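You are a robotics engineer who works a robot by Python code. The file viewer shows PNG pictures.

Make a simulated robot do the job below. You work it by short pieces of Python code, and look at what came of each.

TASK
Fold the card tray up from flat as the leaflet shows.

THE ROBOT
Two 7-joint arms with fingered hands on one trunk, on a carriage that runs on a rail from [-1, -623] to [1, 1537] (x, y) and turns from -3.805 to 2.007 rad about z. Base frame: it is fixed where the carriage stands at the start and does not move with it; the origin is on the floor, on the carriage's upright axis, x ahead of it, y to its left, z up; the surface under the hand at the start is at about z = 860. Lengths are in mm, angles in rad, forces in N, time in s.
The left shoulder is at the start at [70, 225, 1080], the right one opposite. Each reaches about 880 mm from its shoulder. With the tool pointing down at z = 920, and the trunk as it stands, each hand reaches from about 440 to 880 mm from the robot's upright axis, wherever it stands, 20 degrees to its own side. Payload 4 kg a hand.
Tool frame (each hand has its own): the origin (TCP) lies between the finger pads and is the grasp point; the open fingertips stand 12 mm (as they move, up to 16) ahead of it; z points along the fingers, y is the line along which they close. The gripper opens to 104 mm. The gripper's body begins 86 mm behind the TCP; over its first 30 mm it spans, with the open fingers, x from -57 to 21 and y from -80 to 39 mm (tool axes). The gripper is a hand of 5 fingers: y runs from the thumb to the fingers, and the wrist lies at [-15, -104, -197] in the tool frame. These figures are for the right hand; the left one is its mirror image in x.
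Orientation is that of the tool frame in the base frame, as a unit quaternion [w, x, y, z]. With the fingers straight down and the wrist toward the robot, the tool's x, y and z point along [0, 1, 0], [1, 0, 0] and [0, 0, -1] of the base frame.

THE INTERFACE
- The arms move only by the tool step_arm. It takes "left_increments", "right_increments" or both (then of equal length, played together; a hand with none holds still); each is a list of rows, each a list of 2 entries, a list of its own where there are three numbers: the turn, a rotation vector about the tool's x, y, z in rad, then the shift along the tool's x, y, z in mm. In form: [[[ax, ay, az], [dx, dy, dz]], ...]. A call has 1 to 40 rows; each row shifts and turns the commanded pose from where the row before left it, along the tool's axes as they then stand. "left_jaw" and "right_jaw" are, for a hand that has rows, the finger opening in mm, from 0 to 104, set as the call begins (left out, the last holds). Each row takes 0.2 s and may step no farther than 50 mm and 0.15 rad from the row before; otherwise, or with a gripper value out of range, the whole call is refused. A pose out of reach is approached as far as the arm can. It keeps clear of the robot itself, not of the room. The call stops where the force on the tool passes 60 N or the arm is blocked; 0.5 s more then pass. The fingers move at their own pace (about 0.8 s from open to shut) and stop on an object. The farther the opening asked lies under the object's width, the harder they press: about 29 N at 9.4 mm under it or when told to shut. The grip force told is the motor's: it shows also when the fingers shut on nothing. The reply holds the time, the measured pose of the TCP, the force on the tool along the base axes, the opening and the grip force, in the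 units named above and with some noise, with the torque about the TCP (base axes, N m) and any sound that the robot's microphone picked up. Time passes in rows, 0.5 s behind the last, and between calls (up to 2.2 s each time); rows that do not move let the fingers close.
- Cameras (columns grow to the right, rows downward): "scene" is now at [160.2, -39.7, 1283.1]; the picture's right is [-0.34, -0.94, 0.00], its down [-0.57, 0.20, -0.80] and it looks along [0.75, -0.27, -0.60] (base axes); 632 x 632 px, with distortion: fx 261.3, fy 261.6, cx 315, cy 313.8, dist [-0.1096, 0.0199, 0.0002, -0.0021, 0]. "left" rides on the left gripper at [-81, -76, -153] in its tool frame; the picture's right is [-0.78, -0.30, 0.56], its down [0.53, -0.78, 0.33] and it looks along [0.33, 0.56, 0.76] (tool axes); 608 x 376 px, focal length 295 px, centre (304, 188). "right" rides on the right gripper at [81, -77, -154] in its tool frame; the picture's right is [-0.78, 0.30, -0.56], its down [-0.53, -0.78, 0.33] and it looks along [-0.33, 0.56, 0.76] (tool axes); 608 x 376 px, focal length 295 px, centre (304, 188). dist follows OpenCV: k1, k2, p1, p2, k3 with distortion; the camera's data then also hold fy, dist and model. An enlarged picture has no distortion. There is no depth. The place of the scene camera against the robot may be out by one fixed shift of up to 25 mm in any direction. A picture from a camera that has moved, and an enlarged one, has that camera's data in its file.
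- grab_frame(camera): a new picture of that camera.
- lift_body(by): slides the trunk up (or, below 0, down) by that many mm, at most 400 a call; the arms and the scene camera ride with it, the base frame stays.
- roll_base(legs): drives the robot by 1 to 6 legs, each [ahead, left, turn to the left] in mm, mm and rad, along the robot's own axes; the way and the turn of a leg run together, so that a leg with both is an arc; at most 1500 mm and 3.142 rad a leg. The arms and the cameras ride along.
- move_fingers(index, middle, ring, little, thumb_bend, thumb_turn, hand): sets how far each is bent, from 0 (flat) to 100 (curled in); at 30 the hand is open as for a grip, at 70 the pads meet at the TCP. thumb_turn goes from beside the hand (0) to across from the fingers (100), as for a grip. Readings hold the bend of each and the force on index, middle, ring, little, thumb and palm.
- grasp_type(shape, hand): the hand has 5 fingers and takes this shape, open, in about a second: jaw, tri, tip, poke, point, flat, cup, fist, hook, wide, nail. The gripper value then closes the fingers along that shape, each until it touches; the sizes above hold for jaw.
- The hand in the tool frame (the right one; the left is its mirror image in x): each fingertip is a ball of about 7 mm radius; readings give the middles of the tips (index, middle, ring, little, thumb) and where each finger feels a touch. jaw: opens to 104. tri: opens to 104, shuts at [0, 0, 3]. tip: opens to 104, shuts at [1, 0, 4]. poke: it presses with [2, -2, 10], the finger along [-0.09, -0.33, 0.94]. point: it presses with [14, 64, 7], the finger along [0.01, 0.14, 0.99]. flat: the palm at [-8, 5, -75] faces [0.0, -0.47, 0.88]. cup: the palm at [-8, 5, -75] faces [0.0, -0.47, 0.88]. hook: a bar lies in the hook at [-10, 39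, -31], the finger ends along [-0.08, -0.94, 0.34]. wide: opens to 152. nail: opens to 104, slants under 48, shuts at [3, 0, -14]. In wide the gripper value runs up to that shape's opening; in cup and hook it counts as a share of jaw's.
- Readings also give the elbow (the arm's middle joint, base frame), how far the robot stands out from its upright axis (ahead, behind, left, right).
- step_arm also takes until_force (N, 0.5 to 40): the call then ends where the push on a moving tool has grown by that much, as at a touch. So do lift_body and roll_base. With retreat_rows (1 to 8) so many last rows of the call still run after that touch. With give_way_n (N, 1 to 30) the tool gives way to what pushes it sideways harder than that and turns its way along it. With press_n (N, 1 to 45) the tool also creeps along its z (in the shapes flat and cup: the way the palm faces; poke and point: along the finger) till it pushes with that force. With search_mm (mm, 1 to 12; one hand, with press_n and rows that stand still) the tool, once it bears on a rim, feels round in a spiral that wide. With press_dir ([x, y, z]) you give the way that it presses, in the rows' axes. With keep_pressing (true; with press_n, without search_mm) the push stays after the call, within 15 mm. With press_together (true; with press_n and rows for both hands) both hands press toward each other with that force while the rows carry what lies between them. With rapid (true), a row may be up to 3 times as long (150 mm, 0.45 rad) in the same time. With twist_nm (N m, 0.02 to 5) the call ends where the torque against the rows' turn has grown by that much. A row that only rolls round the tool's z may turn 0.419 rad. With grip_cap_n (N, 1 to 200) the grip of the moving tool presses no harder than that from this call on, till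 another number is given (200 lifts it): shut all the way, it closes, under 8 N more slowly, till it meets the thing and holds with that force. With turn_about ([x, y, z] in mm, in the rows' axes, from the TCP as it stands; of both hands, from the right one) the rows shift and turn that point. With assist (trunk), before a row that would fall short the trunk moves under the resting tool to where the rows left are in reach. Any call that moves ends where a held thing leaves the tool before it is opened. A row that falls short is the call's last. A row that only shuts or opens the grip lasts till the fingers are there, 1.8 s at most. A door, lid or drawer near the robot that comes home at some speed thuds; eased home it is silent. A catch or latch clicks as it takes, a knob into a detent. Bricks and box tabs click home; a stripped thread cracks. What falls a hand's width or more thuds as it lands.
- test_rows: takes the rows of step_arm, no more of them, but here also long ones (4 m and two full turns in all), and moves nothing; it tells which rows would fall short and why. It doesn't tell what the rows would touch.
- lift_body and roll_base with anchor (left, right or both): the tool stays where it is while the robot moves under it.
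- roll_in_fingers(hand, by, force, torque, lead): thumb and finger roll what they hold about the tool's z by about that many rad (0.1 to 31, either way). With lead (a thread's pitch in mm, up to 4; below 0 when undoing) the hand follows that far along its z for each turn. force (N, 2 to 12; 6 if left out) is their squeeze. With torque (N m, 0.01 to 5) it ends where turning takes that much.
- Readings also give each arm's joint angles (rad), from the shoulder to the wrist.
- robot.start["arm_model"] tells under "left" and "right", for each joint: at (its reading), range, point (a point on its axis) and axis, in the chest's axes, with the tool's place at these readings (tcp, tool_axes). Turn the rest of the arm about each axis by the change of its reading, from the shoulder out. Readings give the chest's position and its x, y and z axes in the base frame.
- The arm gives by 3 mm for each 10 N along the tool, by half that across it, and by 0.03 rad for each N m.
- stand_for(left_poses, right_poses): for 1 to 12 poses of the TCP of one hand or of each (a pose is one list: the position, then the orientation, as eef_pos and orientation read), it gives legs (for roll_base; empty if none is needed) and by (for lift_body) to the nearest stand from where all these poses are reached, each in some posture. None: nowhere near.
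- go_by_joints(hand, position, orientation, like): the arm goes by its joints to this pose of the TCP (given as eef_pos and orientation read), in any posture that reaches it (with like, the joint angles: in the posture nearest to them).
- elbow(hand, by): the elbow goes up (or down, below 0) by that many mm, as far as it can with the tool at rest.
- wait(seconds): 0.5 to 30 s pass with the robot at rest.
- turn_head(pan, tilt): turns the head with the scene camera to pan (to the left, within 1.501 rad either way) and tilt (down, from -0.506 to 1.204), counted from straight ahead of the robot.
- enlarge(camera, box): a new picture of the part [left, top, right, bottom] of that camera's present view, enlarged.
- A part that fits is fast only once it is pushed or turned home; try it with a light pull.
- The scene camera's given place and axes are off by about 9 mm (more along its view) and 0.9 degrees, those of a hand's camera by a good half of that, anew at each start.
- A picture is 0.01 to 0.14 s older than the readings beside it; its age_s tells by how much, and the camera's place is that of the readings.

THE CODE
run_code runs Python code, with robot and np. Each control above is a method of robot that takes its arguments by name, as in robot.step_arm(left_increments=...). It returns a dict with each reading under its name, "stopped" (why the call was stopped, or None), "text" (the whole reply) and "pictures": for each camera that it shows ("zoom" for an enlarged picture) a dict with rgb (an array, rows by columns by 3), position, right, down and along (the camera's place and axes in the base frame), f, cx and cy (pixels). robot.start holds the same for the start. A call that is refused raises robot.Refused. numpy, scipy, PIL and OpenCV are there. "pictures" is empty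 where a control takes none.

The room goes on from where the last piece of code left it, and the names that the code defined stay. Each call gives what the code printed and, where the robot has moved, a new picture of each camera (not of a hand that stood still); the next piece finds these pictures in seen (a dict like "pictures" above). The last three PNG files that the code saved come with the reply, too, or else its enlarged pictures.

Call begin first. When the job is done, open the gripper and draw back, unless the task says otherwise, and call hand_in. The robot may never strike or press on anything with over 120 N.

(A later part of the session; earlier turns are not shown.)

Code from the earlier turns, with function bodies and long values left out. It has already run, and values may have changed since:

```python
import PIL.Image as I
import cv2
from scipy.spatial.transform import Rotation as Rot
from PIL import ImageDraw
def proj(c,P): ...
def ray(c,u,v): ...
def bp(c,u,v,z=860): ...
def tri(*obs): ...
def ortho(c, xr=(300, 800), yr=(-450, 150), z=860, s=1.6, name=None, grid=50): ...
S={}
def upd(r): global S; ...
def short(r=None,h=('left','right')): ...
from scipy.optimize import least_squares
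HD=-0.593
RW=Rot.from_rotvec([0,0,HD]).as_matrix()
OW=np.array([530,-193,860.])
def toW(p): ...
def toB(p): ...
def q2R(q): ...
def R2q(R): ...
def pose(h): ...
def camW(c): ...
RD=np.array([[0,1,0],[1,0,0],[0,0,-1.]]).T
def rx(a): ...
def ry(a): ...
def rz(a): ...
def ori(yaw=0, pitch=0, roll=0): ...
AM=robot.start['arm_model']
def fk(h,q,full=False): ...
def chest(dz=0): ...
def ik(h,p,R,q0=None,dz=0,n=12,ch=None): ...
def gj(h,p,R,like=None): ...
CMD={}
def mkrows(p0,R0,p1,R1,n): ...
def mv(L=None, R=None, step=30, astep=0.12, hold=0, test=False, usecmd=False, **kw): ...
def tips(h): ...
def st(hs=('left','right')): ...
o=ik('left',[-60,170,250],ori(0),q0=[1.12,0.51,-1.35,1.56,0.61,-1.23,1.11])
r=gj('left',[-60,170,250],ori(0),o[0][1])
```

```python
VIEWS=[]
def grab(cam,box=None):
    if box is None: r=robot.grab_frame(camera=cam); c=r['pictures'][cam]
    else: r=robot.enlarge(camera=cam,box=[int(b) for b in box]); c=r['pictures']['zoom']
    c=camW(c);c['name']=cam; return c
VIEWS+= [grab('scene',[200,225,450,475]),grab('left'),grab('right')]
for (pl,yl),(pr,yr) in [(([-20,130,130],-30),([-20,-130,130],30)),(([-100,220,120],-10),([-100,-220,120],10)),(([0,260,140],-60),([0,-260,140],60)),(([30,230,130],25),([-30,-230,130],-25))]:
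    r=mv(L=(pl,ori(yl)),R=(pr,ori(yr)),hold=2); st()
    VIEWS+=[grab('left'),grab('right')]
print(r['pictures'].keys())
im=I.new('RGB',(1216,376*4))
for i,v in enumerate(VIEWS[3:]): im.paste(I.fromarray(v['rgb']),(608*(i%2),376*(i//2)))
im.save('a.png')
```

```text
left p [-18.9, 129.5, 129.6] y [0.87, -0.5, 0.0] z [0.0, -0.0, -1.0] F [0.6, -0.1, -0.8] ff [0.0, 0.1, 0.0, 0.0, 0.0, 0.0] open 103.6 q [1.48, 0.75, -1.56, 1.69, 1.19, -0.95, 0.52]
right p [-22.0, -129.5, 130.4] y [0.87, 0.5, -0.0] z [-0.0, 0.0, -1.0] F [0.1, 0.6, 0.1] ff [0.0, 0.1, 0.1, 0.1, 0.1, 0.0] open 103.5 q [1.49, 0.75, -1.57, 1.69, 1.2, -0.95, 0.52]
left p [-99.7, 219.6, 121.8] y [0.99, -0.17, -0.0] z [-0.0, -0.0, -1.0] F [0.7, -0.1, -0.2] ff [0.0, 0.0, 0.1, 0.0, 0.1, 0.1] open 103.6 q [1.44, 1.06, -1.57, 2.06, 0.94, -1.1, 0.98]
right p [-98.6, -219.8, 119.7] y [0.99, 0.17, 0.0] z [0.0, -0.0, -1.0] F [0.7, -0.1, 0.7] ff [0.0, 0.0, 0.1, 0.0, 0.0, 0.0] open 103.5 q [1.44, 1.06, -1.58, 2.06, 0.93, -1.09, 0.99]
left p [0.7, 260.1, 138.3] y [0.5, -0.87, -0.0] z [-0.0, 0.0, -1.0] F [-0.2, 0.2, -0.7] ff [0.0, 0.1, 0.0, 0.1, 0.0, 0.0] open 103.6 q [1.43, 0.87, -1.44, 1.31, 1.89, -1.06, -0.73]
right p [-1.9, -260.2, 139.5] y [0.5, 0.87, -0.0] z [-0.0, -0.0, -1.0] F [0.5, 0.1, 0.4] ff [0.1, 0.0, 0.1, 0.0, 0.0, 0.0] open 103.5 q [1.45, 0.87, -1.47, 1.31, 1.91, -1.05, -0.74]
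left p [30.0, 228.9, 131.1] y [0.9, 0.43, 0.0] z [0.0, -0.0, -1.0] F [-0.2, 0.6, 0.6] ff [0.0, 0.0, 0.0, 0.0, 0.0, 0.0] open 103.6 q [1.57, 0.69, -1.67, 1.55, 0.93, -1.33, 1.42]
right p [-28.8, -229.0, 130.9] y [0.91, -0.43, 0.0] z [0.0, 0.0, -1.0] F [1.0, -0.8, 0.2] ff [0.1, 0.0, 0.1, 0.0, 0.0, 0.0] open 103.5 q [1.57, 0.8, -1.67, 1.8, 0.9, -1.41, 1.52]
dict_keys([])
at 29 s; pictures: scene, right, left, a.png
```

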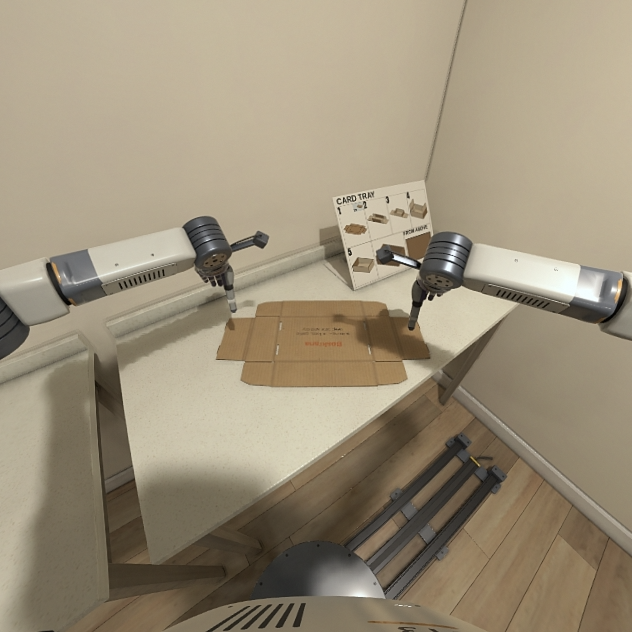

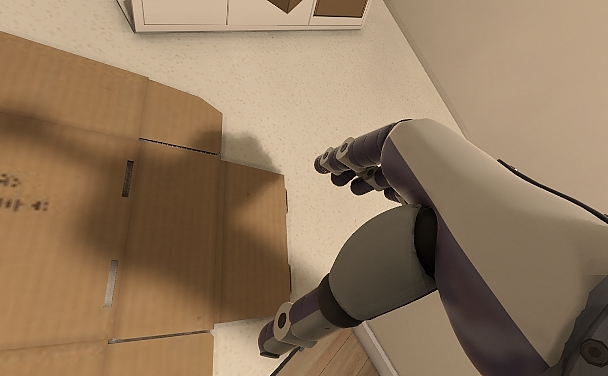

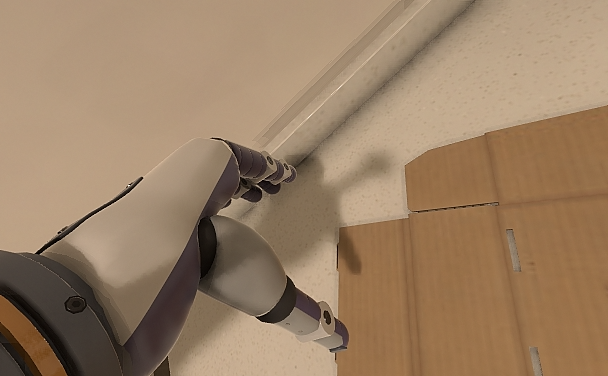

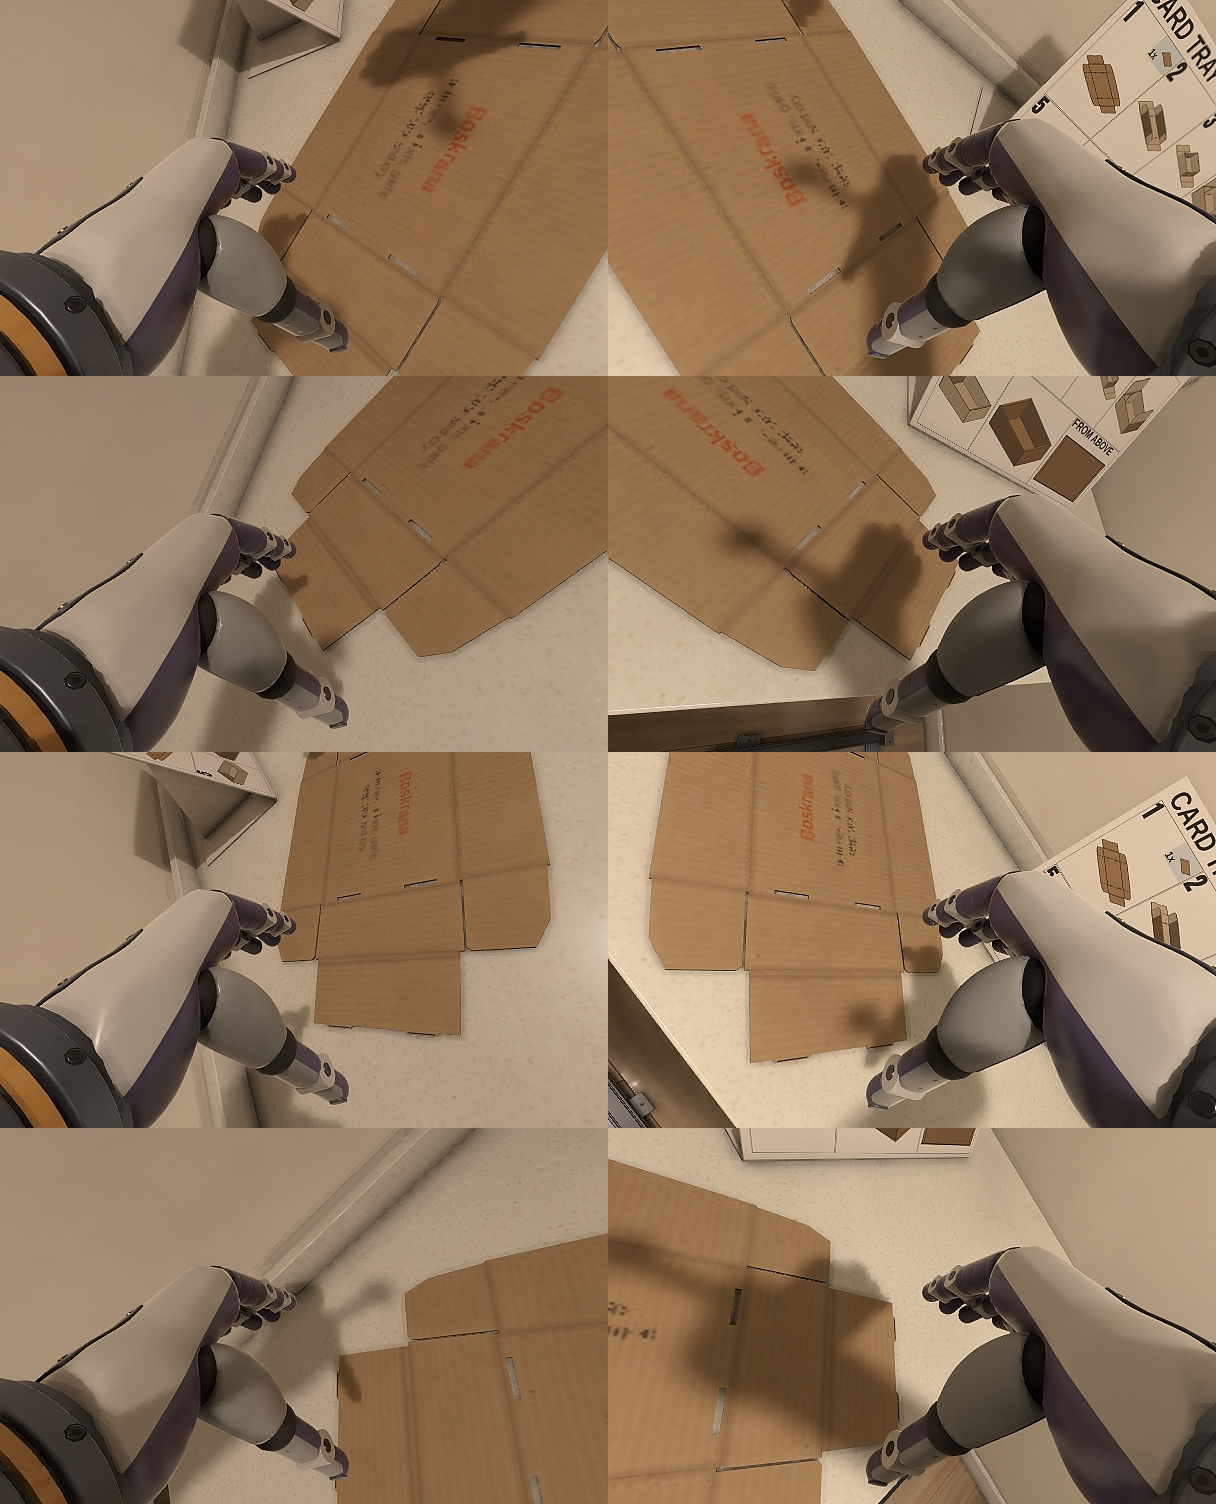

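```python
CAL={'scene':np.zeros(6),'left':np.zeros(6),'right':np.zeros(6)}
def cor(c,cal=None):
    x=(cal or CAL)[c['name']]; d=dict(c)
    M=np.array([c['right'],c['down'],c['along']]).T
    U,_,Vt=np.linalg.svd(M);M=U@Vt
    d['position']=np.array(c['position'])+M@x[:3]; M2=M@Rot.from_rotvec(x[3:]/1000).as_matrix()
    d['right'],d['down'],d['along']=M2.T; return d
XR=(-220,220);YR=(-340,340);SC=1.5
def handmask(name):
    m=np.ones((376,608),np.uint8)*255
    poly=np.array([[0,240],[190,128],[240,132],[305,160],[305,190],[275,210],[305,280],[360,325],[355,362],[300,355],[215,310],[170,376],[0,376]])
    if name=='right': poly=np.array([[608,200],[410,112],[370,120],[305,150],[305,180],[340,215],[310,280],[250,325],[255,365],[310,358],[420,315],[470,376],[608,376]])
    cv2.fillPoly(m,[poly],0); return m
def orth2(c,z=3):
    im=np.array(ortho(c,XR,YR,z=z,s=SC,grid=0)).astype(np.float32)
    m=dict(c); mm=handmask(c['name']) if c['name']!='scene' else np.full(c['rgb'].shape[:2],255,np.uint8)
    m['rgb']=np.dstack([mm]*3); mk=np.array(ortho(m,XR,YR,z=z,s=SC,grid=0))[...,0]>250
    g=np.log(im.mean(2)+10); g=cv2.GaussianBlur(g,(0,0),1.2)-cv2.GaussianBlur(g,(0,0),7)
    return g,cv2.erode(mk.astype(np.uint8),np.ones((41,41)))
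def px2W(u,v,z=3): return np.array([XR[1]-v/SC,YR[1]-u/SC,z])
def match(views,cal,srch=36):
    cs=[cor(v,cal) for v in views]; O=[orth2(c) for c in cs]; tracks=[];hw=18
    for i,(g,m) in enumerate(O):
        pts=cv2.goodFeaturesToTrack(g,40,0.04,16,mask=m,blockSize=9)
        if pts is None: continue
        for u,v in pts[:,0].astype(int):
            if min(u,v)<hw+srch or v>=g.shape[0]-hw-srch or u>=g.shape[1]-hw-srch: continue
            T=g[v-hw:v+hw+1,u-hw:u+hw+1]; tr=[(i,*proj(cs[i],px2W(u,v)))]
            for j,(g2,m2) in enumerate(O):
                if j==i or not m2[v,u]: continue
                r=cv2.matchTemplate(g2[v-hw-srch:v+hw+srch+1,u-hw-srch:u+hw+srch+1],T,cv2.TM_CCOEFF_NORMED)
                b,a=np.unravel_index(r.argmax(),r.shape)
                if r[b,a]<0.72 or min(a,b)==0 or max(a,b)==2*srch: continue
                r2=r.copy();r2[max(0,b-5):b+6,max(0,a-5):a+6]=-1
                if r2.max()>r[b,a]-0.06: continue
                da=(r[b,a-1]-r[b,a+1])/(2*(r[b,a-1]-2*r[b,a]+r[b,a+1]));db=(r[b-1,a]-r[b+1,a])/(2*(r[b-1,a]-2*r[b,a]+r[b+1,a]))
                tr.append((j,*proj(cs[j],px2W(u+a+da-srch,v+b+db-srch))))
            if len(tr)>=3: tracks.append(tr)
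    return tracks
def solve(views,tracks,cal):
    vi=np.array([t[0] for tr in tracks for t in tr]);ti=np.array([k for k,tr in enumerate(tracks) for t in tr]);uv=np.array([t[1:] for tr in tracks for t in tr])
    n=len(views)
    def pts(x):
        cal={'scene':x[:6],'left':x[6:12],'right':x[12:18]}
        cs=[cor(v,{v['name']:cal[v['name']]+x[18+6*i:24+6*i]}) for i,v in enumerate(views)]
        o=np.array([c['position'] for c in cs])[vi];d=np.zeros((len(vi),3))
        for i,c in enumerate(cs):
            k=vi==i; d[k]=c['along']+np.outer((uv[k,0]-c['cx'])/c['f'],c['right'])+np.outer((uv[k,1]-c['cy'])/c['f'],c['down'])
        d/=np.linalg.norm(d,axis=1)[:,None];M=np.eye(3)-d[:,:,None]*d[:,None,:]
        A=np.zeros((len(tracks),3,3));b=np.zeros((len(tracks),3));np.add.at(A,ti,M);np.add.at(b,ti,np.einsum('nij,nj->ni',M,o))
        A[:,2,2]+=0.002;b[:,2]+=0.002*5
        P=np.linalg.solve(A,b[...,None])[...,0]
        return P,np.einsum('nij,nj->ni',M,P[ti]-o)
    def res(x):
        P,e=pts(x); return np.r_[e.ravel()/1.0,x[:6]/[15,15,15,12,12,12],x[6:12]/[4,4,4,8,8,8],x[12:18]/[4,4,4,8,8,8],x[18:]/np.tile([.4,.4,.4,.8,.8,.8],n)]
    x0=np.r_[cal['scene'],cal['left'],cal['right'],np.zeros(6*n)]
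    s=least_squares(res,x0,loss='soft_l1',f_scale=1.0,max_nfev=30);P,e=pts(s.x)
    en=np.linalg.norm(e,axis=1);mx=np.zeros(len(tracks));np.maximum.at(mx,ti,en)
    print('median err',np.median(en),len(tracks))
    return {'scene':s.x[:6],'left':s.x[6:12],'right':s.x[12:18]},P,mx
tr=match(VIEWS,CAL);C1,P,mx=solve(VIEWS,tr,CAL);print(C1)
tr=match(VIEWS,C1,14);C1,P,mx=solve(VIEWS,tr,C1);tr=[t for t,m in zip(tr,mx) if m<2];C1,P,mx=solve(VIEWS,tr,C1);print(C1)
CAL=C1
im=ortho(cor(VIEWS[0]),XR,YR,z=3,s=1.8);d=ImageDraw.Draw(im)
done=[]
for p,t in sorted(zip(P,tr),key=lambda a:-len(a[1])):
    if any(np.linalg.norm(p[:2]-q[:2])<12 for q in done):continue
    done.append(p);u=(YR[1]-p[1])*1.8;v=(XR[1]-p[0])*1.8;d.ellipse([u-2,v-2,u+2,v+2],fill='red');d.text((u+3,v),'%.1f'%p[2],fill='white')
im.save('a.png')
```

```text
median err 0.08489840270704252 241
{'scene': array([-6.45,  7.81,  7.62, -6.15, -5.36,  2.48]), 'left': array([ -0.15,  -2.53, -13.83,   1.47,   8.19,   4.09]), 'right': array([-0.81,  2.56,  3.02, -7.35, -1.74,  0.65])}
median err 0.04958914203376935 241
median err 0.04911945389289552 240
{'scene': array([-6.  ,  7.68,  7.32, -6.25, -5.85,  2.71]), 'left': array([  0.01,  -2.59, -13.94,   1.6 ,   7.67,   4.4 ]), 'right': array([-0.81,  2.64,  3.07, -7.32, -1.67,  0.9 ])}
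at 29 s; pictures: a.png
```

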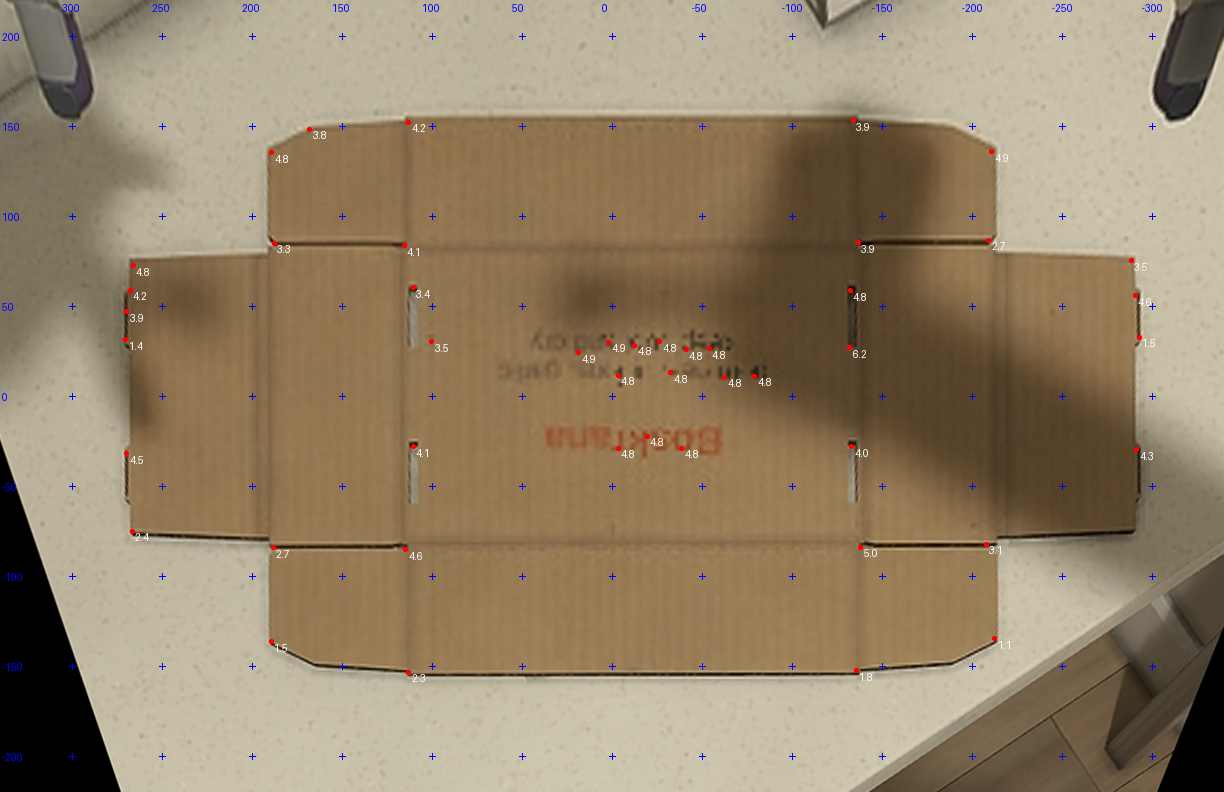

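```python
r=mv(L=([-60,150,150],ori(-30)),R=([-60,-100,150],ori(60)))
r=upd(robot.grasp_type(shape='nail',hand='right'));print(r['right_bend'],r['right_fingertips'],r['right_opening'])
for op in(60,45,30,15,0):
    r=mv(R=(None,None),hold=3,right_jaw=op);print(op,r['right_bend'],r['right_fingertips'],r['right_opening'])
r=mv(R=(None,None),hold=3,right_jaw=30)
r=upd(robot.grasp_type(shape='poke',hand='left'));print(r['left_bend'],r['left_fingertips'],r['left_opening'])
def show(c,name): I.fromarray(c['rgb']).save(name)
show(grab('right',[200,100,500,376]),'a.png')
cl=cor(grab('left'));u,v=proj(cl,pose('right')[0]);print(u,v)
cs=cor(grab('scene'));u,v=proj(cs,pose('right')[0]);show(grab('scene',[u-50,v-60,u+50,v+40]),'b.png')
```

```text
[31.0, 92.0, 93.0, 92.0, 30.0, 97.0] [[0.6, 57.5, 3.5], [-8.5, -4.0, -45.9], [-25.3, -7.3, -52.4], [-36.8, -8.5, -56.3], [0.4, -59.6, 1.9]] 103.1
60 [51.0, 93.0, 95.0, 96.0, 38.0, 100.0] [[-0.5, 37.2, -5.7], [-8.4, -4.2, -46.5], [-25.6, -7.2, -55.6], [-35.9, -7.6, -62.6], [0.2, -37.9, -5.9]] 59.8
45 [62.0, 93.0, 95.0, 96.0, 40.0, 100.0] [[1.7, 29.9, -14.5], [-8.4, -4.2, -46.5], [-25.6, -7.2, -55.6], [-37.1, -7.5, -62.0], [1.7, -30.9, -14.5]] 44.3
30 [70.0, 93.0, 95.0, 96.0, 50.0, 100.0] [[1.5, 21.7, -13.8], [-8.4, -4.2, -46.5], [-25.2, -6.4, -55.8], [-35.5, -8.2, -60.7], [2.1, -22.6, -15.0]] 30.2
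15 [73.0, 93.0, 95.0, 96.0, 50.0, 100.0] [[2.6, 13.5, -13.5], [-8.4, -4.2, -46.5], [-24.2, -7.3, -55.1], [-36.5, -8.1, -62.2], [1.8, -15.9, -14.6]] 15.0
0 [77.0, 96.0, 97.0, 99.0, 51.0, 100.0] [[4.0, 3.4, -14.3], [-7.9, -3.8, -50.8], [-25.6, -6.7, -58.8], [-35.8, -8.3, -66.0], [1.4, -5.7, -16.1]] 0.0
[64.0, 90.0, 93.0, 92.0, 0.0, 7.0] [[-1.2, 10.3, 5.1], [9.5, -3.0, -41.7], [25.0, -6.2, -52.3], [37.8, -7.8, -56.5], [-36.4, 39.9, -30.8]] 0.0
494.23861725273935 -75.07587001007772
at 45 s; pictures: scene, right, left, a.png, b.png
```

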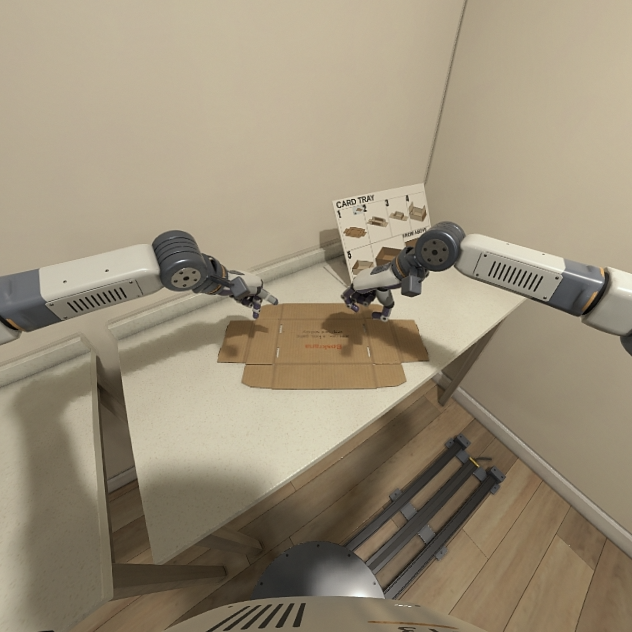

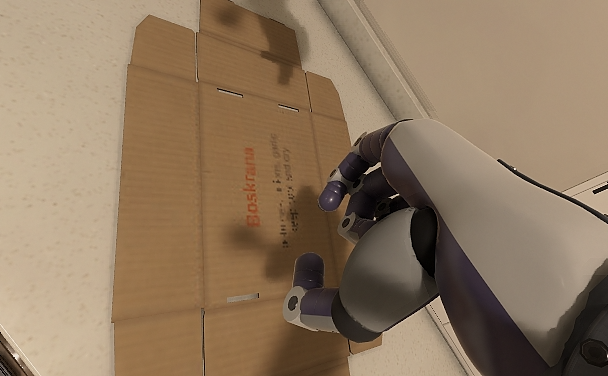

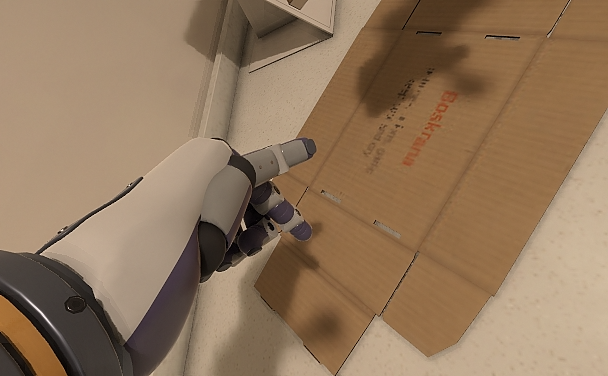

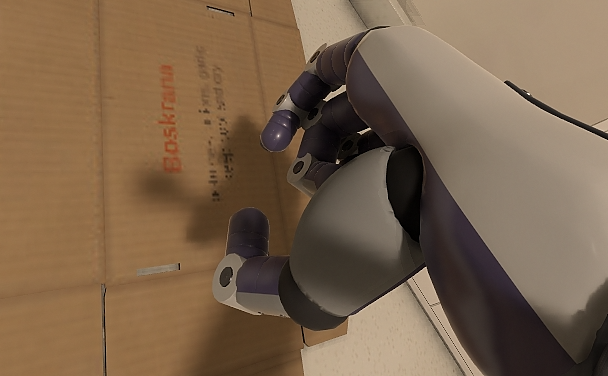

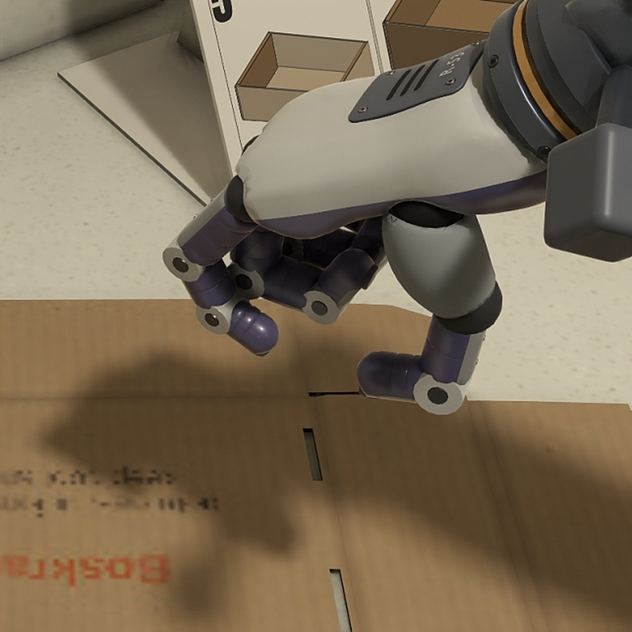

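```python
print(S['left_fingertips'],S['left_bend'])
r=mv(R=([-60,-160,150],ori(30)))
r=mv(L=[([0,70,100],ori(-80)),([0,70,30],ori(-80))],hold=2);st('left');print(tips('left'))
r=mv(L=([0,70,8],None),step=2,until_force=2.5);st('left');print(tips('left'));print(r['text'])
```

```text
[[-1.2, 10.3, 5.1], [9.5, -3.0, -41.7], [25.0, -6.2, -52.3], [37.8, -7.8, -56.5], [-36.4, 39.9, -30.8]] [64.0, 90.0, 93.0, 92.0, 0.0, 7.0]
left p [0.1, 71.2, 29.1] y [0.17, -0.98, 0.0] z [0.0, -0.0, -1.0] F [0.5, 0.6, -0.5] ff [0.1, 0.1, 0.0, 0.0, 0.0, 0.0] open 0.0 q [1.29, 0.44, -1.5, 1.09, 1.88, -0.97, -0.94]
[[ -5.39  78.78  30.38]
 [  8.1   75.89  75.5 ]
 [ 22.94  82.7   83.7 ]
 [ 34.77  85.83  91.  ]
 [-13.95  63.42  66.2 ]]
STOPPED: stopped in row 11 (left hand): the force on the tool changed by as much as was asked; the commanded pose now lies on the row's line, as far along as the tool got
left p [-0.0, 68.9, 10.3] y [0.17, -0.98, 0.0] z [0.0, -0.0, -1.0] F [-0.2, 0.2, 0.3] ff [1.0, 0.0, 0.1, 0.0, 0.0, 0.0] open 0.0 q [1.25, 0.42, -1.49, 1.06, 1.87, -0.96, -0.97]
[[ -4.83  75.92  10.28]
 [  7.95  73.61  56.7 ]
 [ 22.78  80.43  64.9 ]
 [ 34.61  83.56  72.2 ]
 [-14.11  61.14  47.4 ]]
time: 52.7
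left_eef_pos: [568.5, -135.8, 870.3]
left_orientation: [0.001, 0.978, -0.207, 0.0]
left_contact_force: [0.0, 0.3, 0.3]
left_moment: [0.0, -0.03, -0.02]
left_opening: 0.0
left_grip_force: 0.1
left_shape: poke
left_bend: [74.0, 93.0, 95.0, 96.0, 100.0, 87.0]
left_finger forces: [1.0, 0.0, 0.1, 0.0, 0.0, 0.0]
left_fingertips: [[-3.5, -7.7, 0.0], [8.7, -3.1, -46.4], [24.5, -7.2, -54.6], [36.7, -8.2, -61.9], [-15.2, 5.3, -37.1]]
left_touch: [[-7.1, -6.2, 8.2], -, -, -, -]
left_joint angles: [1.253, 0.424, -1.489, 1.056, 1.869, -0.955, -0.967]
left_elbow: [501.5, 244.6, 1129.5]
right_eef_pos: [390.5, -292.8, 1009.7]
right_orientation: [0.0, 0.732, 0.682, -0.001]
right_contact_force: [-0.1, -0.1, -0.1]
right_moment: [0.03, 0.01, 0.0]
right_opening: 29.6
right_grip_force: 0.1
right_shape: nail
right_bend: [70.0, 93.0, 95.0, 96.0, 50.0, 100.0]
right_finger forces: [0.1, 0.1, 0.1, 0.0, 0.0, 0.0]
right_fingertips: [[2.0, 22.6, -13.8], [-8.8, -4.1, -46.9], [-24.3, -8.4, -54.8], [-36.0, -8.2, -62.4], [2.2, -23.6, -13.8]]
right_joint angles: [1.571, 0.888, -1.634, 1.859, 1.223, -0.942, 0.564]
right_elbow: [-20.0, -398.8, 1229.2]
left joints allow a turn about the tool's z of: [0.698, -3.142]
trunk travel left (down, up): [-724.0, 216.0]
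robot x, y, heading: [0.7, 164.2, -0.593]
stands out: [705.0, 995.0, 1391.0, 906.0]
chest position: [-0.5, 165.2, 1229.0]
chest axes: [[0.8285, -0.5599, 0.0002], [0.5599, 0.8285, 0.0], [-0.0001, 0.0001, 1.0]]
head pan, tilt: [0.002, 0.75]
stopped in row 11 (left hand): the force on the tool changed by as much as was asked; the commanded pose now lies on the row's line, as far along as the tool got
at 53 s; pictures: scene, right, left
```

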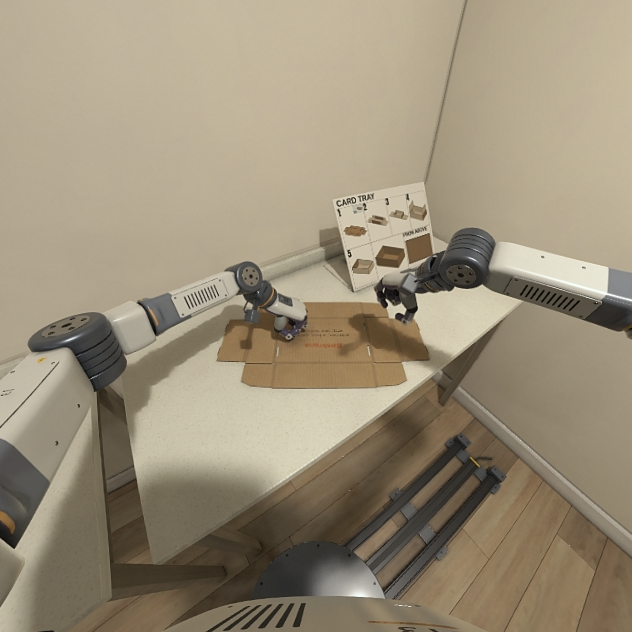

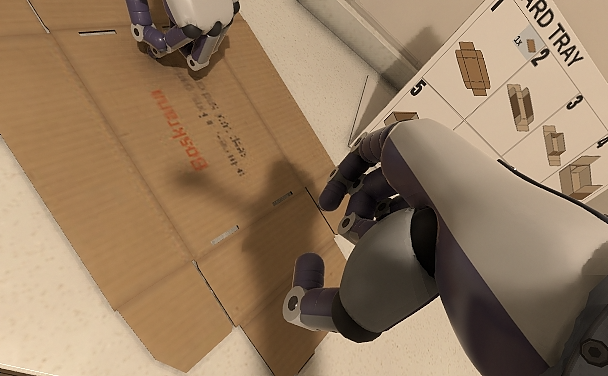

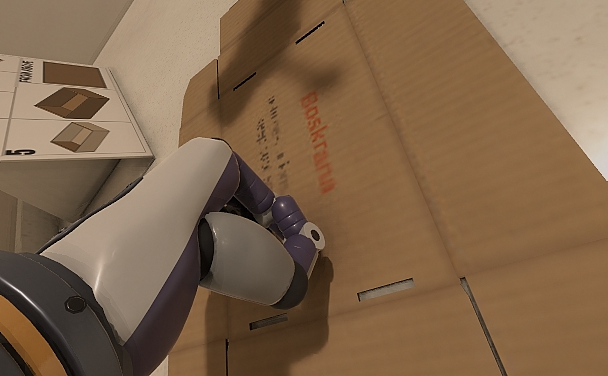

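```python
r=mv(L=([0,70,60],None))
r=upd(robot.grasp_type(shape='jaw',hand='left'))
r=mv(L=[([-30,42,60],ori(-90,-1)),([-30,42,22],None)],left_jaw=100,hold=2);print(tips('left'))
r=mv(L=(None,None),hold=6,press_n=10,keep_pressing=True);st('left');print(tips('left'),r.get('left_touch'))
R=ori(0,-12)
def at(h,f,p,R): return (np.array(p,float)-R@np.array(S[h+'_fingertips'][f]),R)
w=[at('right',0,[150,-110,110],R),at('right',0,[178,-80,70],R),at('right',0,[178,-80,30],R)]
mv(R=w,test=True)
```

```text
[[-36.86 -10.56  18.82]
 [-20.36 -13.75  18.43]
 [ -3.73 -15.55  22.88]
 [ 12.19 -11.03  39.77]
 [-30.24 100.74  24.63]]
left p [-29.9, 40.6, 14.3] y [0.0, -1.0, 0.0] z [0.0, -0.0, -1.0] F [-0.4, 1.7, 9.7] ff [0.1, 9.3, 0.0, 0.0, 0.0, 0.0] open 96.6 q [1.25, 0.4, -1.47, 1.12, 1.87, -1.02, -1.04]
[[-35.65 -12.61   9.91]
 [-19.74 -16.33  11.79]
 [ -2.54 -17.36  14.46]
 [ 13.16 -12.37  31.43]
 [-29.57  98.82  13.16]] [None, [9.1, 59.2, 11.0], None, None, None]
right hand would fall short: row 9, 10, 11 (row 9: the arm is stretched; short by 28.0 mm and 0.0 rad; no clear posture reaches the last pose from here; it does with the tool turned by [-0.297, -0.436, 0.0] rad about the base axes; with assist the robot looks for a place from which the rows are in reach)
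right fingertips at the last pose, as now bent (base frame): [[634.0, -360.0, 890.0], [613.0, -359.0, 927.0], [602.0, -371.0, 936.0], [597.0, -381.0, 943.0], [598.0, -336.0, 900.0]]
at 58 s; pictures: scene, left
```

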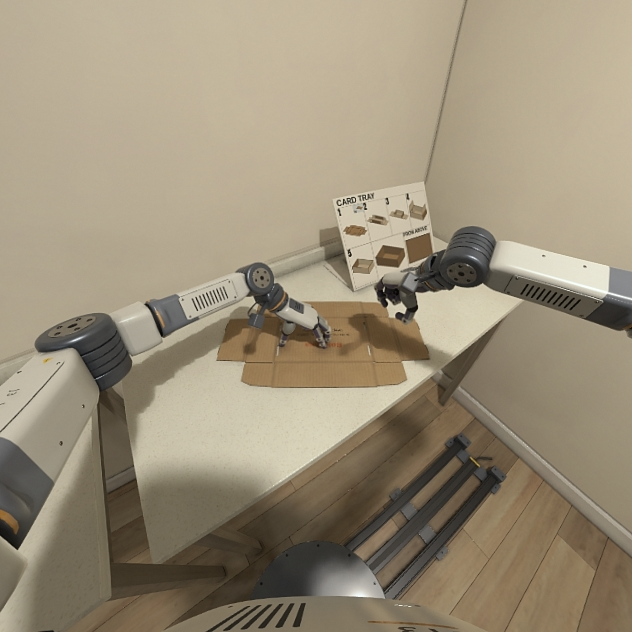

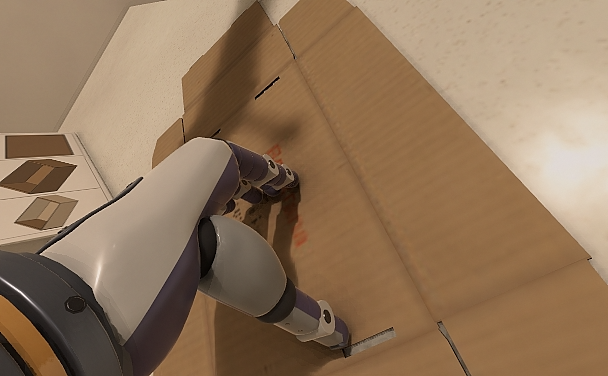

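```python
qn=[1.4,0.6,-1.5,1.5,1.0,-1.1,0.8]
def chk(h,p,R,dz=0,q0=None):
    o=ik(h,p,R,q0=q0 or qn,dz=dz)
    return 'X' if not o else '%.2f el%.2f ez%d'%(o[0][0],o[0][1][3],o[0][2][2])
for dz in(0,-70,-140,-200):
    print(dz,[chk('right',*w[2],dz=dz),chk('right',[-170,-80,0],ori(0,10),dz=dz),chk('right',[0,-290,0],ori(90,10),dz=dz),chk('left',[-30,40,14],ori(-90),dz=dz),chk('right',[100,-150,40],ori(45,-10),dz=dz)])
```

```text
0 ['X', '0.37 el2.15 ez86', '0.46 el0.50 ez237', '0.75 el1.10 ez222', '0.54 el0.57 ez275']
-70 ['X', '0.25 el2.26 ez174', '0.45 el0.71 ez193', '0.76 el1.19 ez190', '0.64 el0.68 ez239']
-140 ['X', '0.19 el2.33 ez217', '0.41 el0.80 ez157', '0.71 el1.23 ez161', '0.65 el0.69 ez210']
-200 ['X', '0.17 el2.34 ez228', '0.37 el0.82 ez128', '0.65 el1.22 ez138', '0.59 el0.63 ez186']
at 58 s; pictures: none, as the robot has not moved
```

```python
p,R=pose('left')
r=mv(L=(p+[-60,40,0],None),step=6,hold=2,press_n=6,keep_pressing=True);st('left');print(r.get('left_touch'))
c=cor(grab('scene',[190,235,440,485]));ortho(c,(-280,200),(-320,380),z=4.8,s=1.6,name='a.png')
```

```text
left p [-88.1, 80.4, 15.9] y [0.01, -1.0, -0.0] z [0.01, 0.0, -1.0] F [1.7, -1.3, 5.1] ff [0.1, 5.9, 0.0, 0.0, 0.1, 0.1] open 97.6 q [1.22, 0.62, -1.49, 1.46, 1.79, -0.96, -0.91]
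[None, [8.4, 59.1, 12.2], None, None, None]
at 61 s; pictures: scene, left, a.png
```

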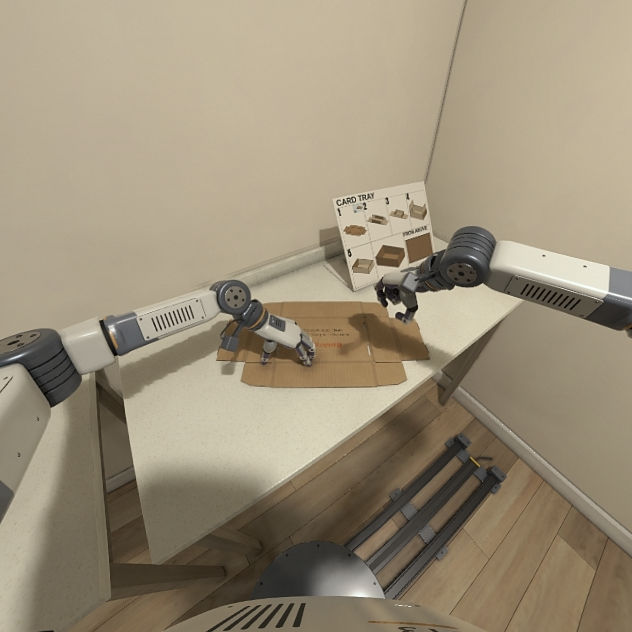

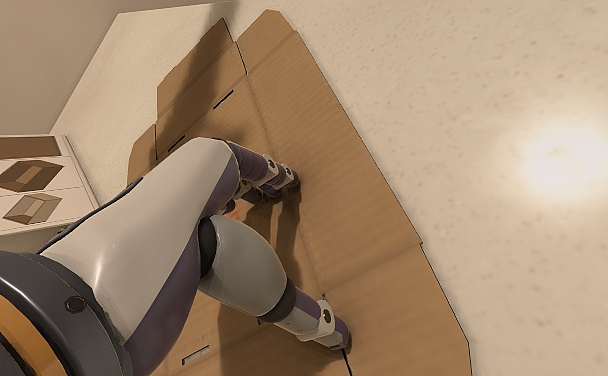

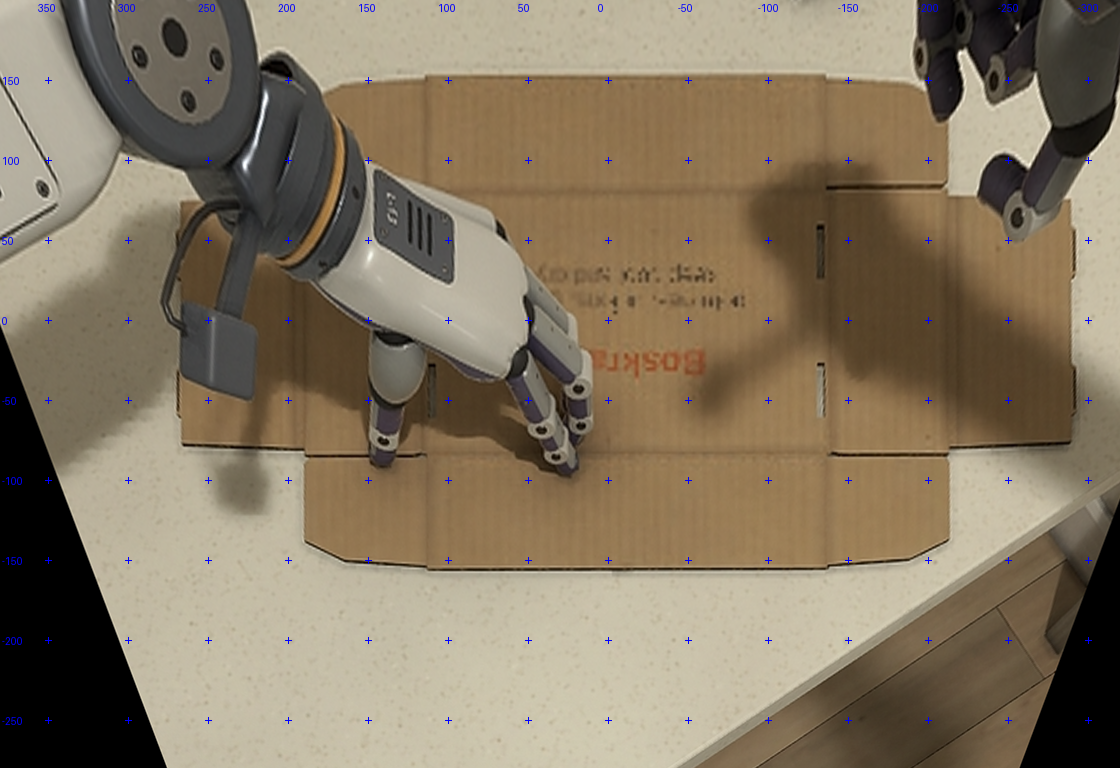

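```python
p,R=pose('left')
r=mv(L=[(p+[0,0,30],None),([10,-10,45],ori(-90))])
r=upd(robot.grasp_type(shape='wide',hand='left'));r=mv(L=(None,None),hold=3,left_jaw=152);print(S['left_fingertips'],S['left_bend'])
T=np.array(S['left_fingertips']);print(tips('left'))
```

```text
[[-6.3, 83.4, -14.5], [10.9, 83.7, -12.8], [28.3, 83.4, -17.7], [46.0, 77.0, -38.1], [0.3, -81.9, -15.3]] [14.0, 16.0, 13.0, 0.0, 0.0, 100.0]
[[  0.15 -92.27  50.72]
 [ 17.33 -92.65  48.82]
 [ 34.79 -92.54  53.52]
 [ 52.76 -86.61  73.82]
 [  7.8   72.94  54.31]]
at 65 s; pictures: scene, left
```

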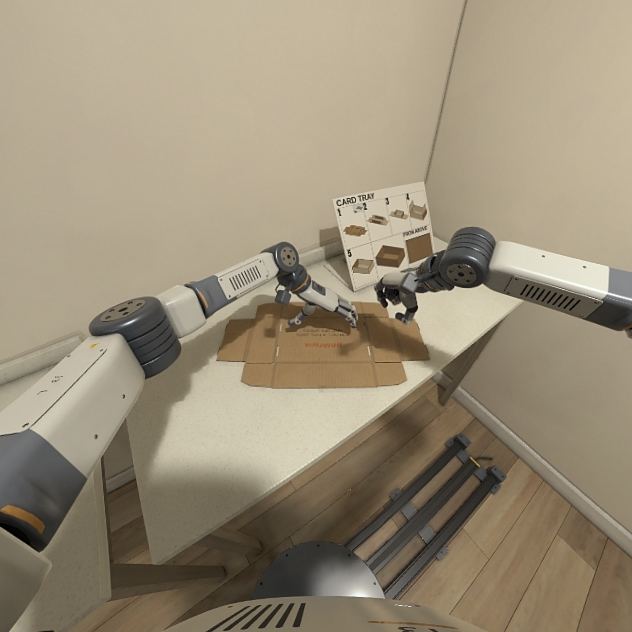

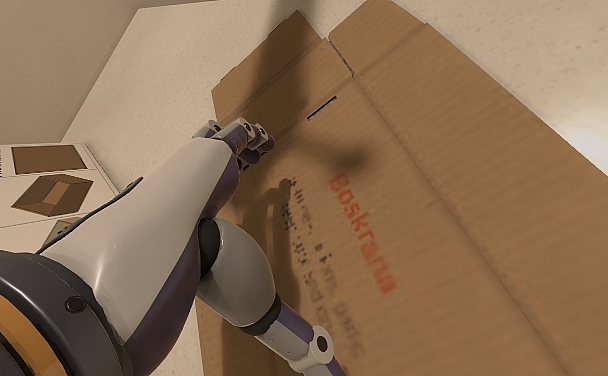

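```python
st('left')
r=mv(L=([-10,0,10],ori(-90,0.9)),hold=2);st('left');print(tips('left'))
r=mv(L=(None,None),hold=6,press_n=8,keep_pressing=True);st('left');print(tips('left'),r.get('left_touch'))
p,R=pose('left')
r=mv(L=(p+[-25,17,0],None),step=5,hold=2,press_n=8,keep_pressing=True);st('left');print(r.get('left_touch'))
c=cor(grab('scene',[190,235,440,485]));ortho(c,(-280,200),(-320,380),z=4.8,s=1.6,name='a.png')
```

```text
left p [6.8, -8.7, 37.6] y [-0.01, -1.0, -0.02] z [-0.01, 0.02, -1.0] F [-0.2, -0.1, 0.1] ff [0.1, 0.0, 0.0, 0.0, 0.0, 0.0] open 151.7 q [1.3, 0.17, -1.42, 0.81, 1.87, -1.13, -1.1]
left p [-8.9, 0.3, 8.2] y [0.0, -1.0, 0.02] z [0.01, -0.02, -1.0] F [-0.7, -0.1, 1.1] ff [0.0, 0.0, 0.0, 0.1, 0.1, 0.1] open 151.7 q [1.22, 0.25, -1.41, 0.93, 1.84, -1.05, -1.1]
[[-15.04 -82.87  24.1 ]
 [  2.17 -83.15  22.5 ]
 [ 19.54 -82.72  27.48]
 [ 37.12 -75.92  47.86]
 [ -8.87  82.44  22.09]]
left p [-9.1, -1.8, -5.8] y [0.0, -1.0, 0.02] z [0.01, -0.02, -1.0] F [0.5, 0.2, 6.9] ff [0.0, 3.0, 0.0, 0.0, 4.6, 0.0] open 152.0 q [1.2, 0.23, -1.4, 0.89, 1.84, -1.04, -1.13]
[[-15.07 -84.9   10.26]
 [  2.23 -83.93   9.94]
 [ 19.51 -84.68  13.66]
 [ 37.06 -77.81  34.03]
 [ -9.23  81.82   8.4 ]] [None, [8.2, 86.9, -6.9], None, None, [-1.4, -83.7, -10.0]]
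left p [-33.7, 15.1, -5.8] y [-0.0, -1.0, 0.02] z [0.01, -0.02, -1.0] F [2.9, -2.0, 6.7] ff [0.0, 3.2, 0.1, 0.0, 4.2, 0.1] open 152.0 q [1.18, 0.34, -1.41, 1.08, 1.8, -1.01, -1.04]
[None, [8.8, 88.1, -7.0], None, None, [-0.9, -84.4, -10.2]]
at 70 s; pictures: scene, left, a.png
```

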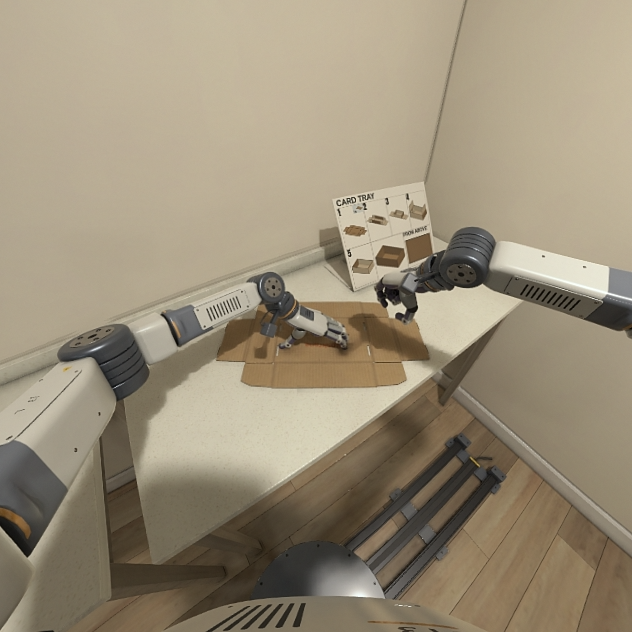

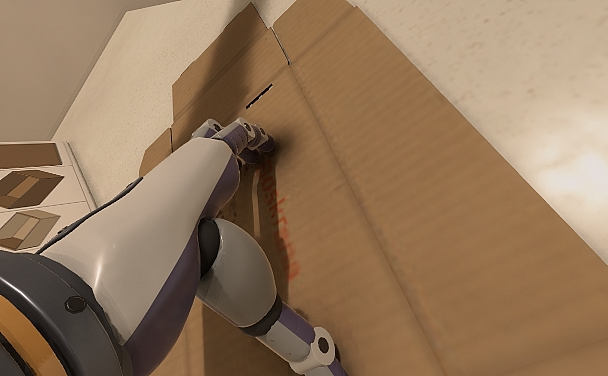

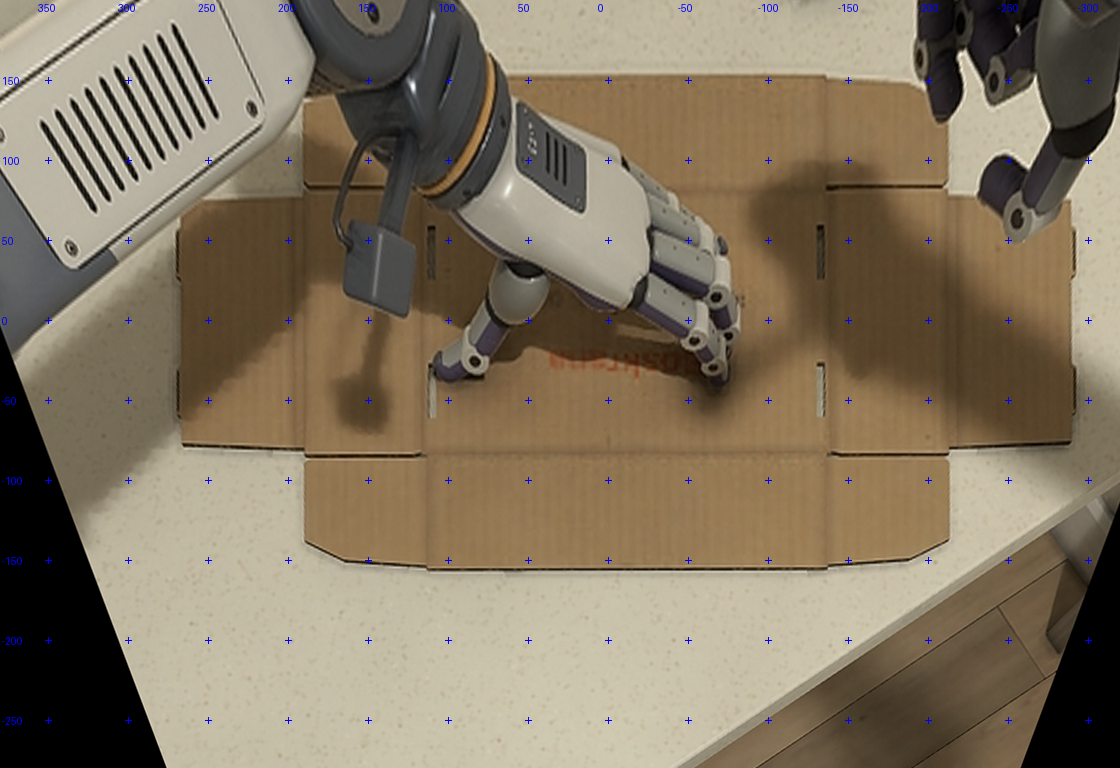

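```python
def chs(y0,hd,z): return toW([0,y0,z]), RW.T@Rot.from_rotvec([0,0,hd]).as_matrix()
def chk2(h,p,R,ch):
    o=ik(h,p,R,q0=qn,ch=ch)
    return '   X        ' if not o else '%.2f/%.2f/%d'%(o[0][0],o[0][1][3],o[0][2][2])
PS=[('right',*w[2]),('right',[-150,-80,0],ori(0,10)),('right',[0,-290,0],ori(90,10)),('left',[0,270,0],ori(-90,10)),('left',[-30,20,0],ori(-90)),('right',[0,-40,0],ori(90)),('left',[100,130,40],ori(-45,-10)),('right',[0,-120,70],ori(90,-25)),('left',[0,100,70],ori(-90,-25))]
for y0,hd,z in[(70,-.5,1230),(70,-.5,1170),(70,-.4,1200),(20,-.4,1200),(20,-.45,1230),(-30,-.35,1230)]:
    print(y0,hd,z,[chk2(*a,chs(y0,hd,z)) for a in PS])
```

```text
70 -0.5 1230 ['0.50/0.69/273', '0.36/2.15/54', '0.70/1.23/201', '0.45/0.65/234', '0.83/1.29/211', '0.77/1.24/208', '0.77/0.90/263', '0.67/1.34/314', '0.64/1.25/316']
70 -0.5 1170 ['0.55/0.79/247', '0.23/2.26/218', '0.68/1.33/170', '0.44/0.80/200', '0.79/1.38/185', '0.81/1.33/181', '0.81/0.96/238', '0.62/1.37/295', '0.58/1.27/296']
70 -0.4 1200 ['0.72/0.94/257', '0.21/2.28/41', '0.71/1.38/186', '0.40/0.51/227', '0.71/1.21/202', '0.90/1.41/192', '0.60/0.74/258', '0.65/1.48/305', '0.60/1.13/305']
20 -0.4 1200 ['0.69/1.03/259', '0.11/2.23/215', '0.79/1.55/178', '0.38/0.60/225', '0.78/1.37/199', '0.89/1.47/188', '0.76/0.94/250', '0.67/1.53/306', '0.61/1.30/307']
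20 -0.45 1230 ['0.57/0.90/270', '0.27/2.15/48', '0.79/1.46/192', '0.40/0.61/239', '0.82/1.38/212', '0.80/1.37/202', '0.84/0.99/261', '0.69/1.46/314', '0.64/1.34/317']
-30 -0.35 1230 ['0.70/1.11/271', '0.06/2.14/73', '0.83/1.68/189', '0.31/0.38/252', '0.79/1.39/215', '0.87/1.52/197', '0.80/0.98/262', '0.70/1.60/315', '0.63/1.36/319']
at 70 s; pictures: none, as the robot has not moved
```

```python
def mvx(L=None,R=None,tol=1.5,**kw):
    # move in free air, then correct the left-over error once
    r=mv(L=L,R=R,hold=2,**kw)
    if r['stopped']: return r
    fix={}
    for h,k,w in(('left','L',L),('right','R',R)):
        if w is None: continue
        p,Q=pose(h)
        if np.linalg.norm(p-CMD[h][0])>tol or Rot.from_matrix(Q.T@CMD[h][1]).magnitude()>0.012: fix[k]=CMD[h]
    if fix: r=mv(hold=2,**fix)
    return r
p,R=pose('left');r=mvx(L=(p+[-30,60,110],ori(-85)))
r=upd(robot.roll_base(legs=[[110*0.559,-110*0.829,0],[0,0,0.093]]));print(r['stopped'],r['robot x, y, heading'])
r=upd(robot.lift_body(by=-30));st()
r=mvx(L=[([-35,15,70],ori(-90,0.9)),([-35,15,5],None)])
r=mv(L=(None,None),hold=6,press_n=10,keep_pressing=True);st('left');print(tips('left'),r.get('left_touch'))
R=ori(0,-12)
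w=[at('right',0,[150,-130,110],R),at('right',0,[178,-100,70],R),at('right',0,[178,-100,30],R)]
r=mv(R=w,test=True)
```

```text
None [0.5, 52.8, -0.498]
left p [-11.9, 37.4, 74.5] y [0.18, -0.98, -0.0] z [0.0, 0.0, -1.0] F [-0.2, -1.2, 0.9] ff [0.0, 0.0, 0.0, 0.0, 0.1, 0.0] open 151.8 q [1.32, 0.61, -1.38, 1.46, 1.78, -1.09, -0.75]
right p [13.0, -195.6, 121.2] y [0.82, 0.58, -0.0] z [-0.0, -0.0, -1.0] F [-0.7, -0.9, 0.3] ff [0.0, 0.2, 0.0, 0.0, 0.0, 0.0] open 29.6 q [1.57, 0.89, -1.63, 1.86, 1.23, -0.95, 0.56]
left p [-35.4, 14.1, -5.3] y [0.0, -1.0, 0.01] z [0.01, -0.01, -1.0] F [-1.3, 2.4, 12.0] ff [0.1, 4.4, 0.1, 0.0, 7.0, 0.0] open 152.0 q [1.18, 0.54, -1.4, 1.4, 1.78, -1.05, -0.99]
[[-41.47 -69.14  10.17]
 [-24.26 -70.57   9.52]
 [ -6.9  -68.94  13.64]
 [ 10.61 -62.21  34.1 ]
 [-35.73  98.18   8.77]] [None, [9.0, 87.6, -6.9], None, None, [0.3, -84.0, -9.4]]
every row is in reach
right fingertips at the last pose, as now bent (base frame): [[622.0, -375.0, 888.0], [601.0, -374.0, 926.0], [590.0, -386.0, 935.0], [585.0, -396.0, 941.0], [586.0, -350.0, 899.0]]
at 80 s; pictures: scene, right
```

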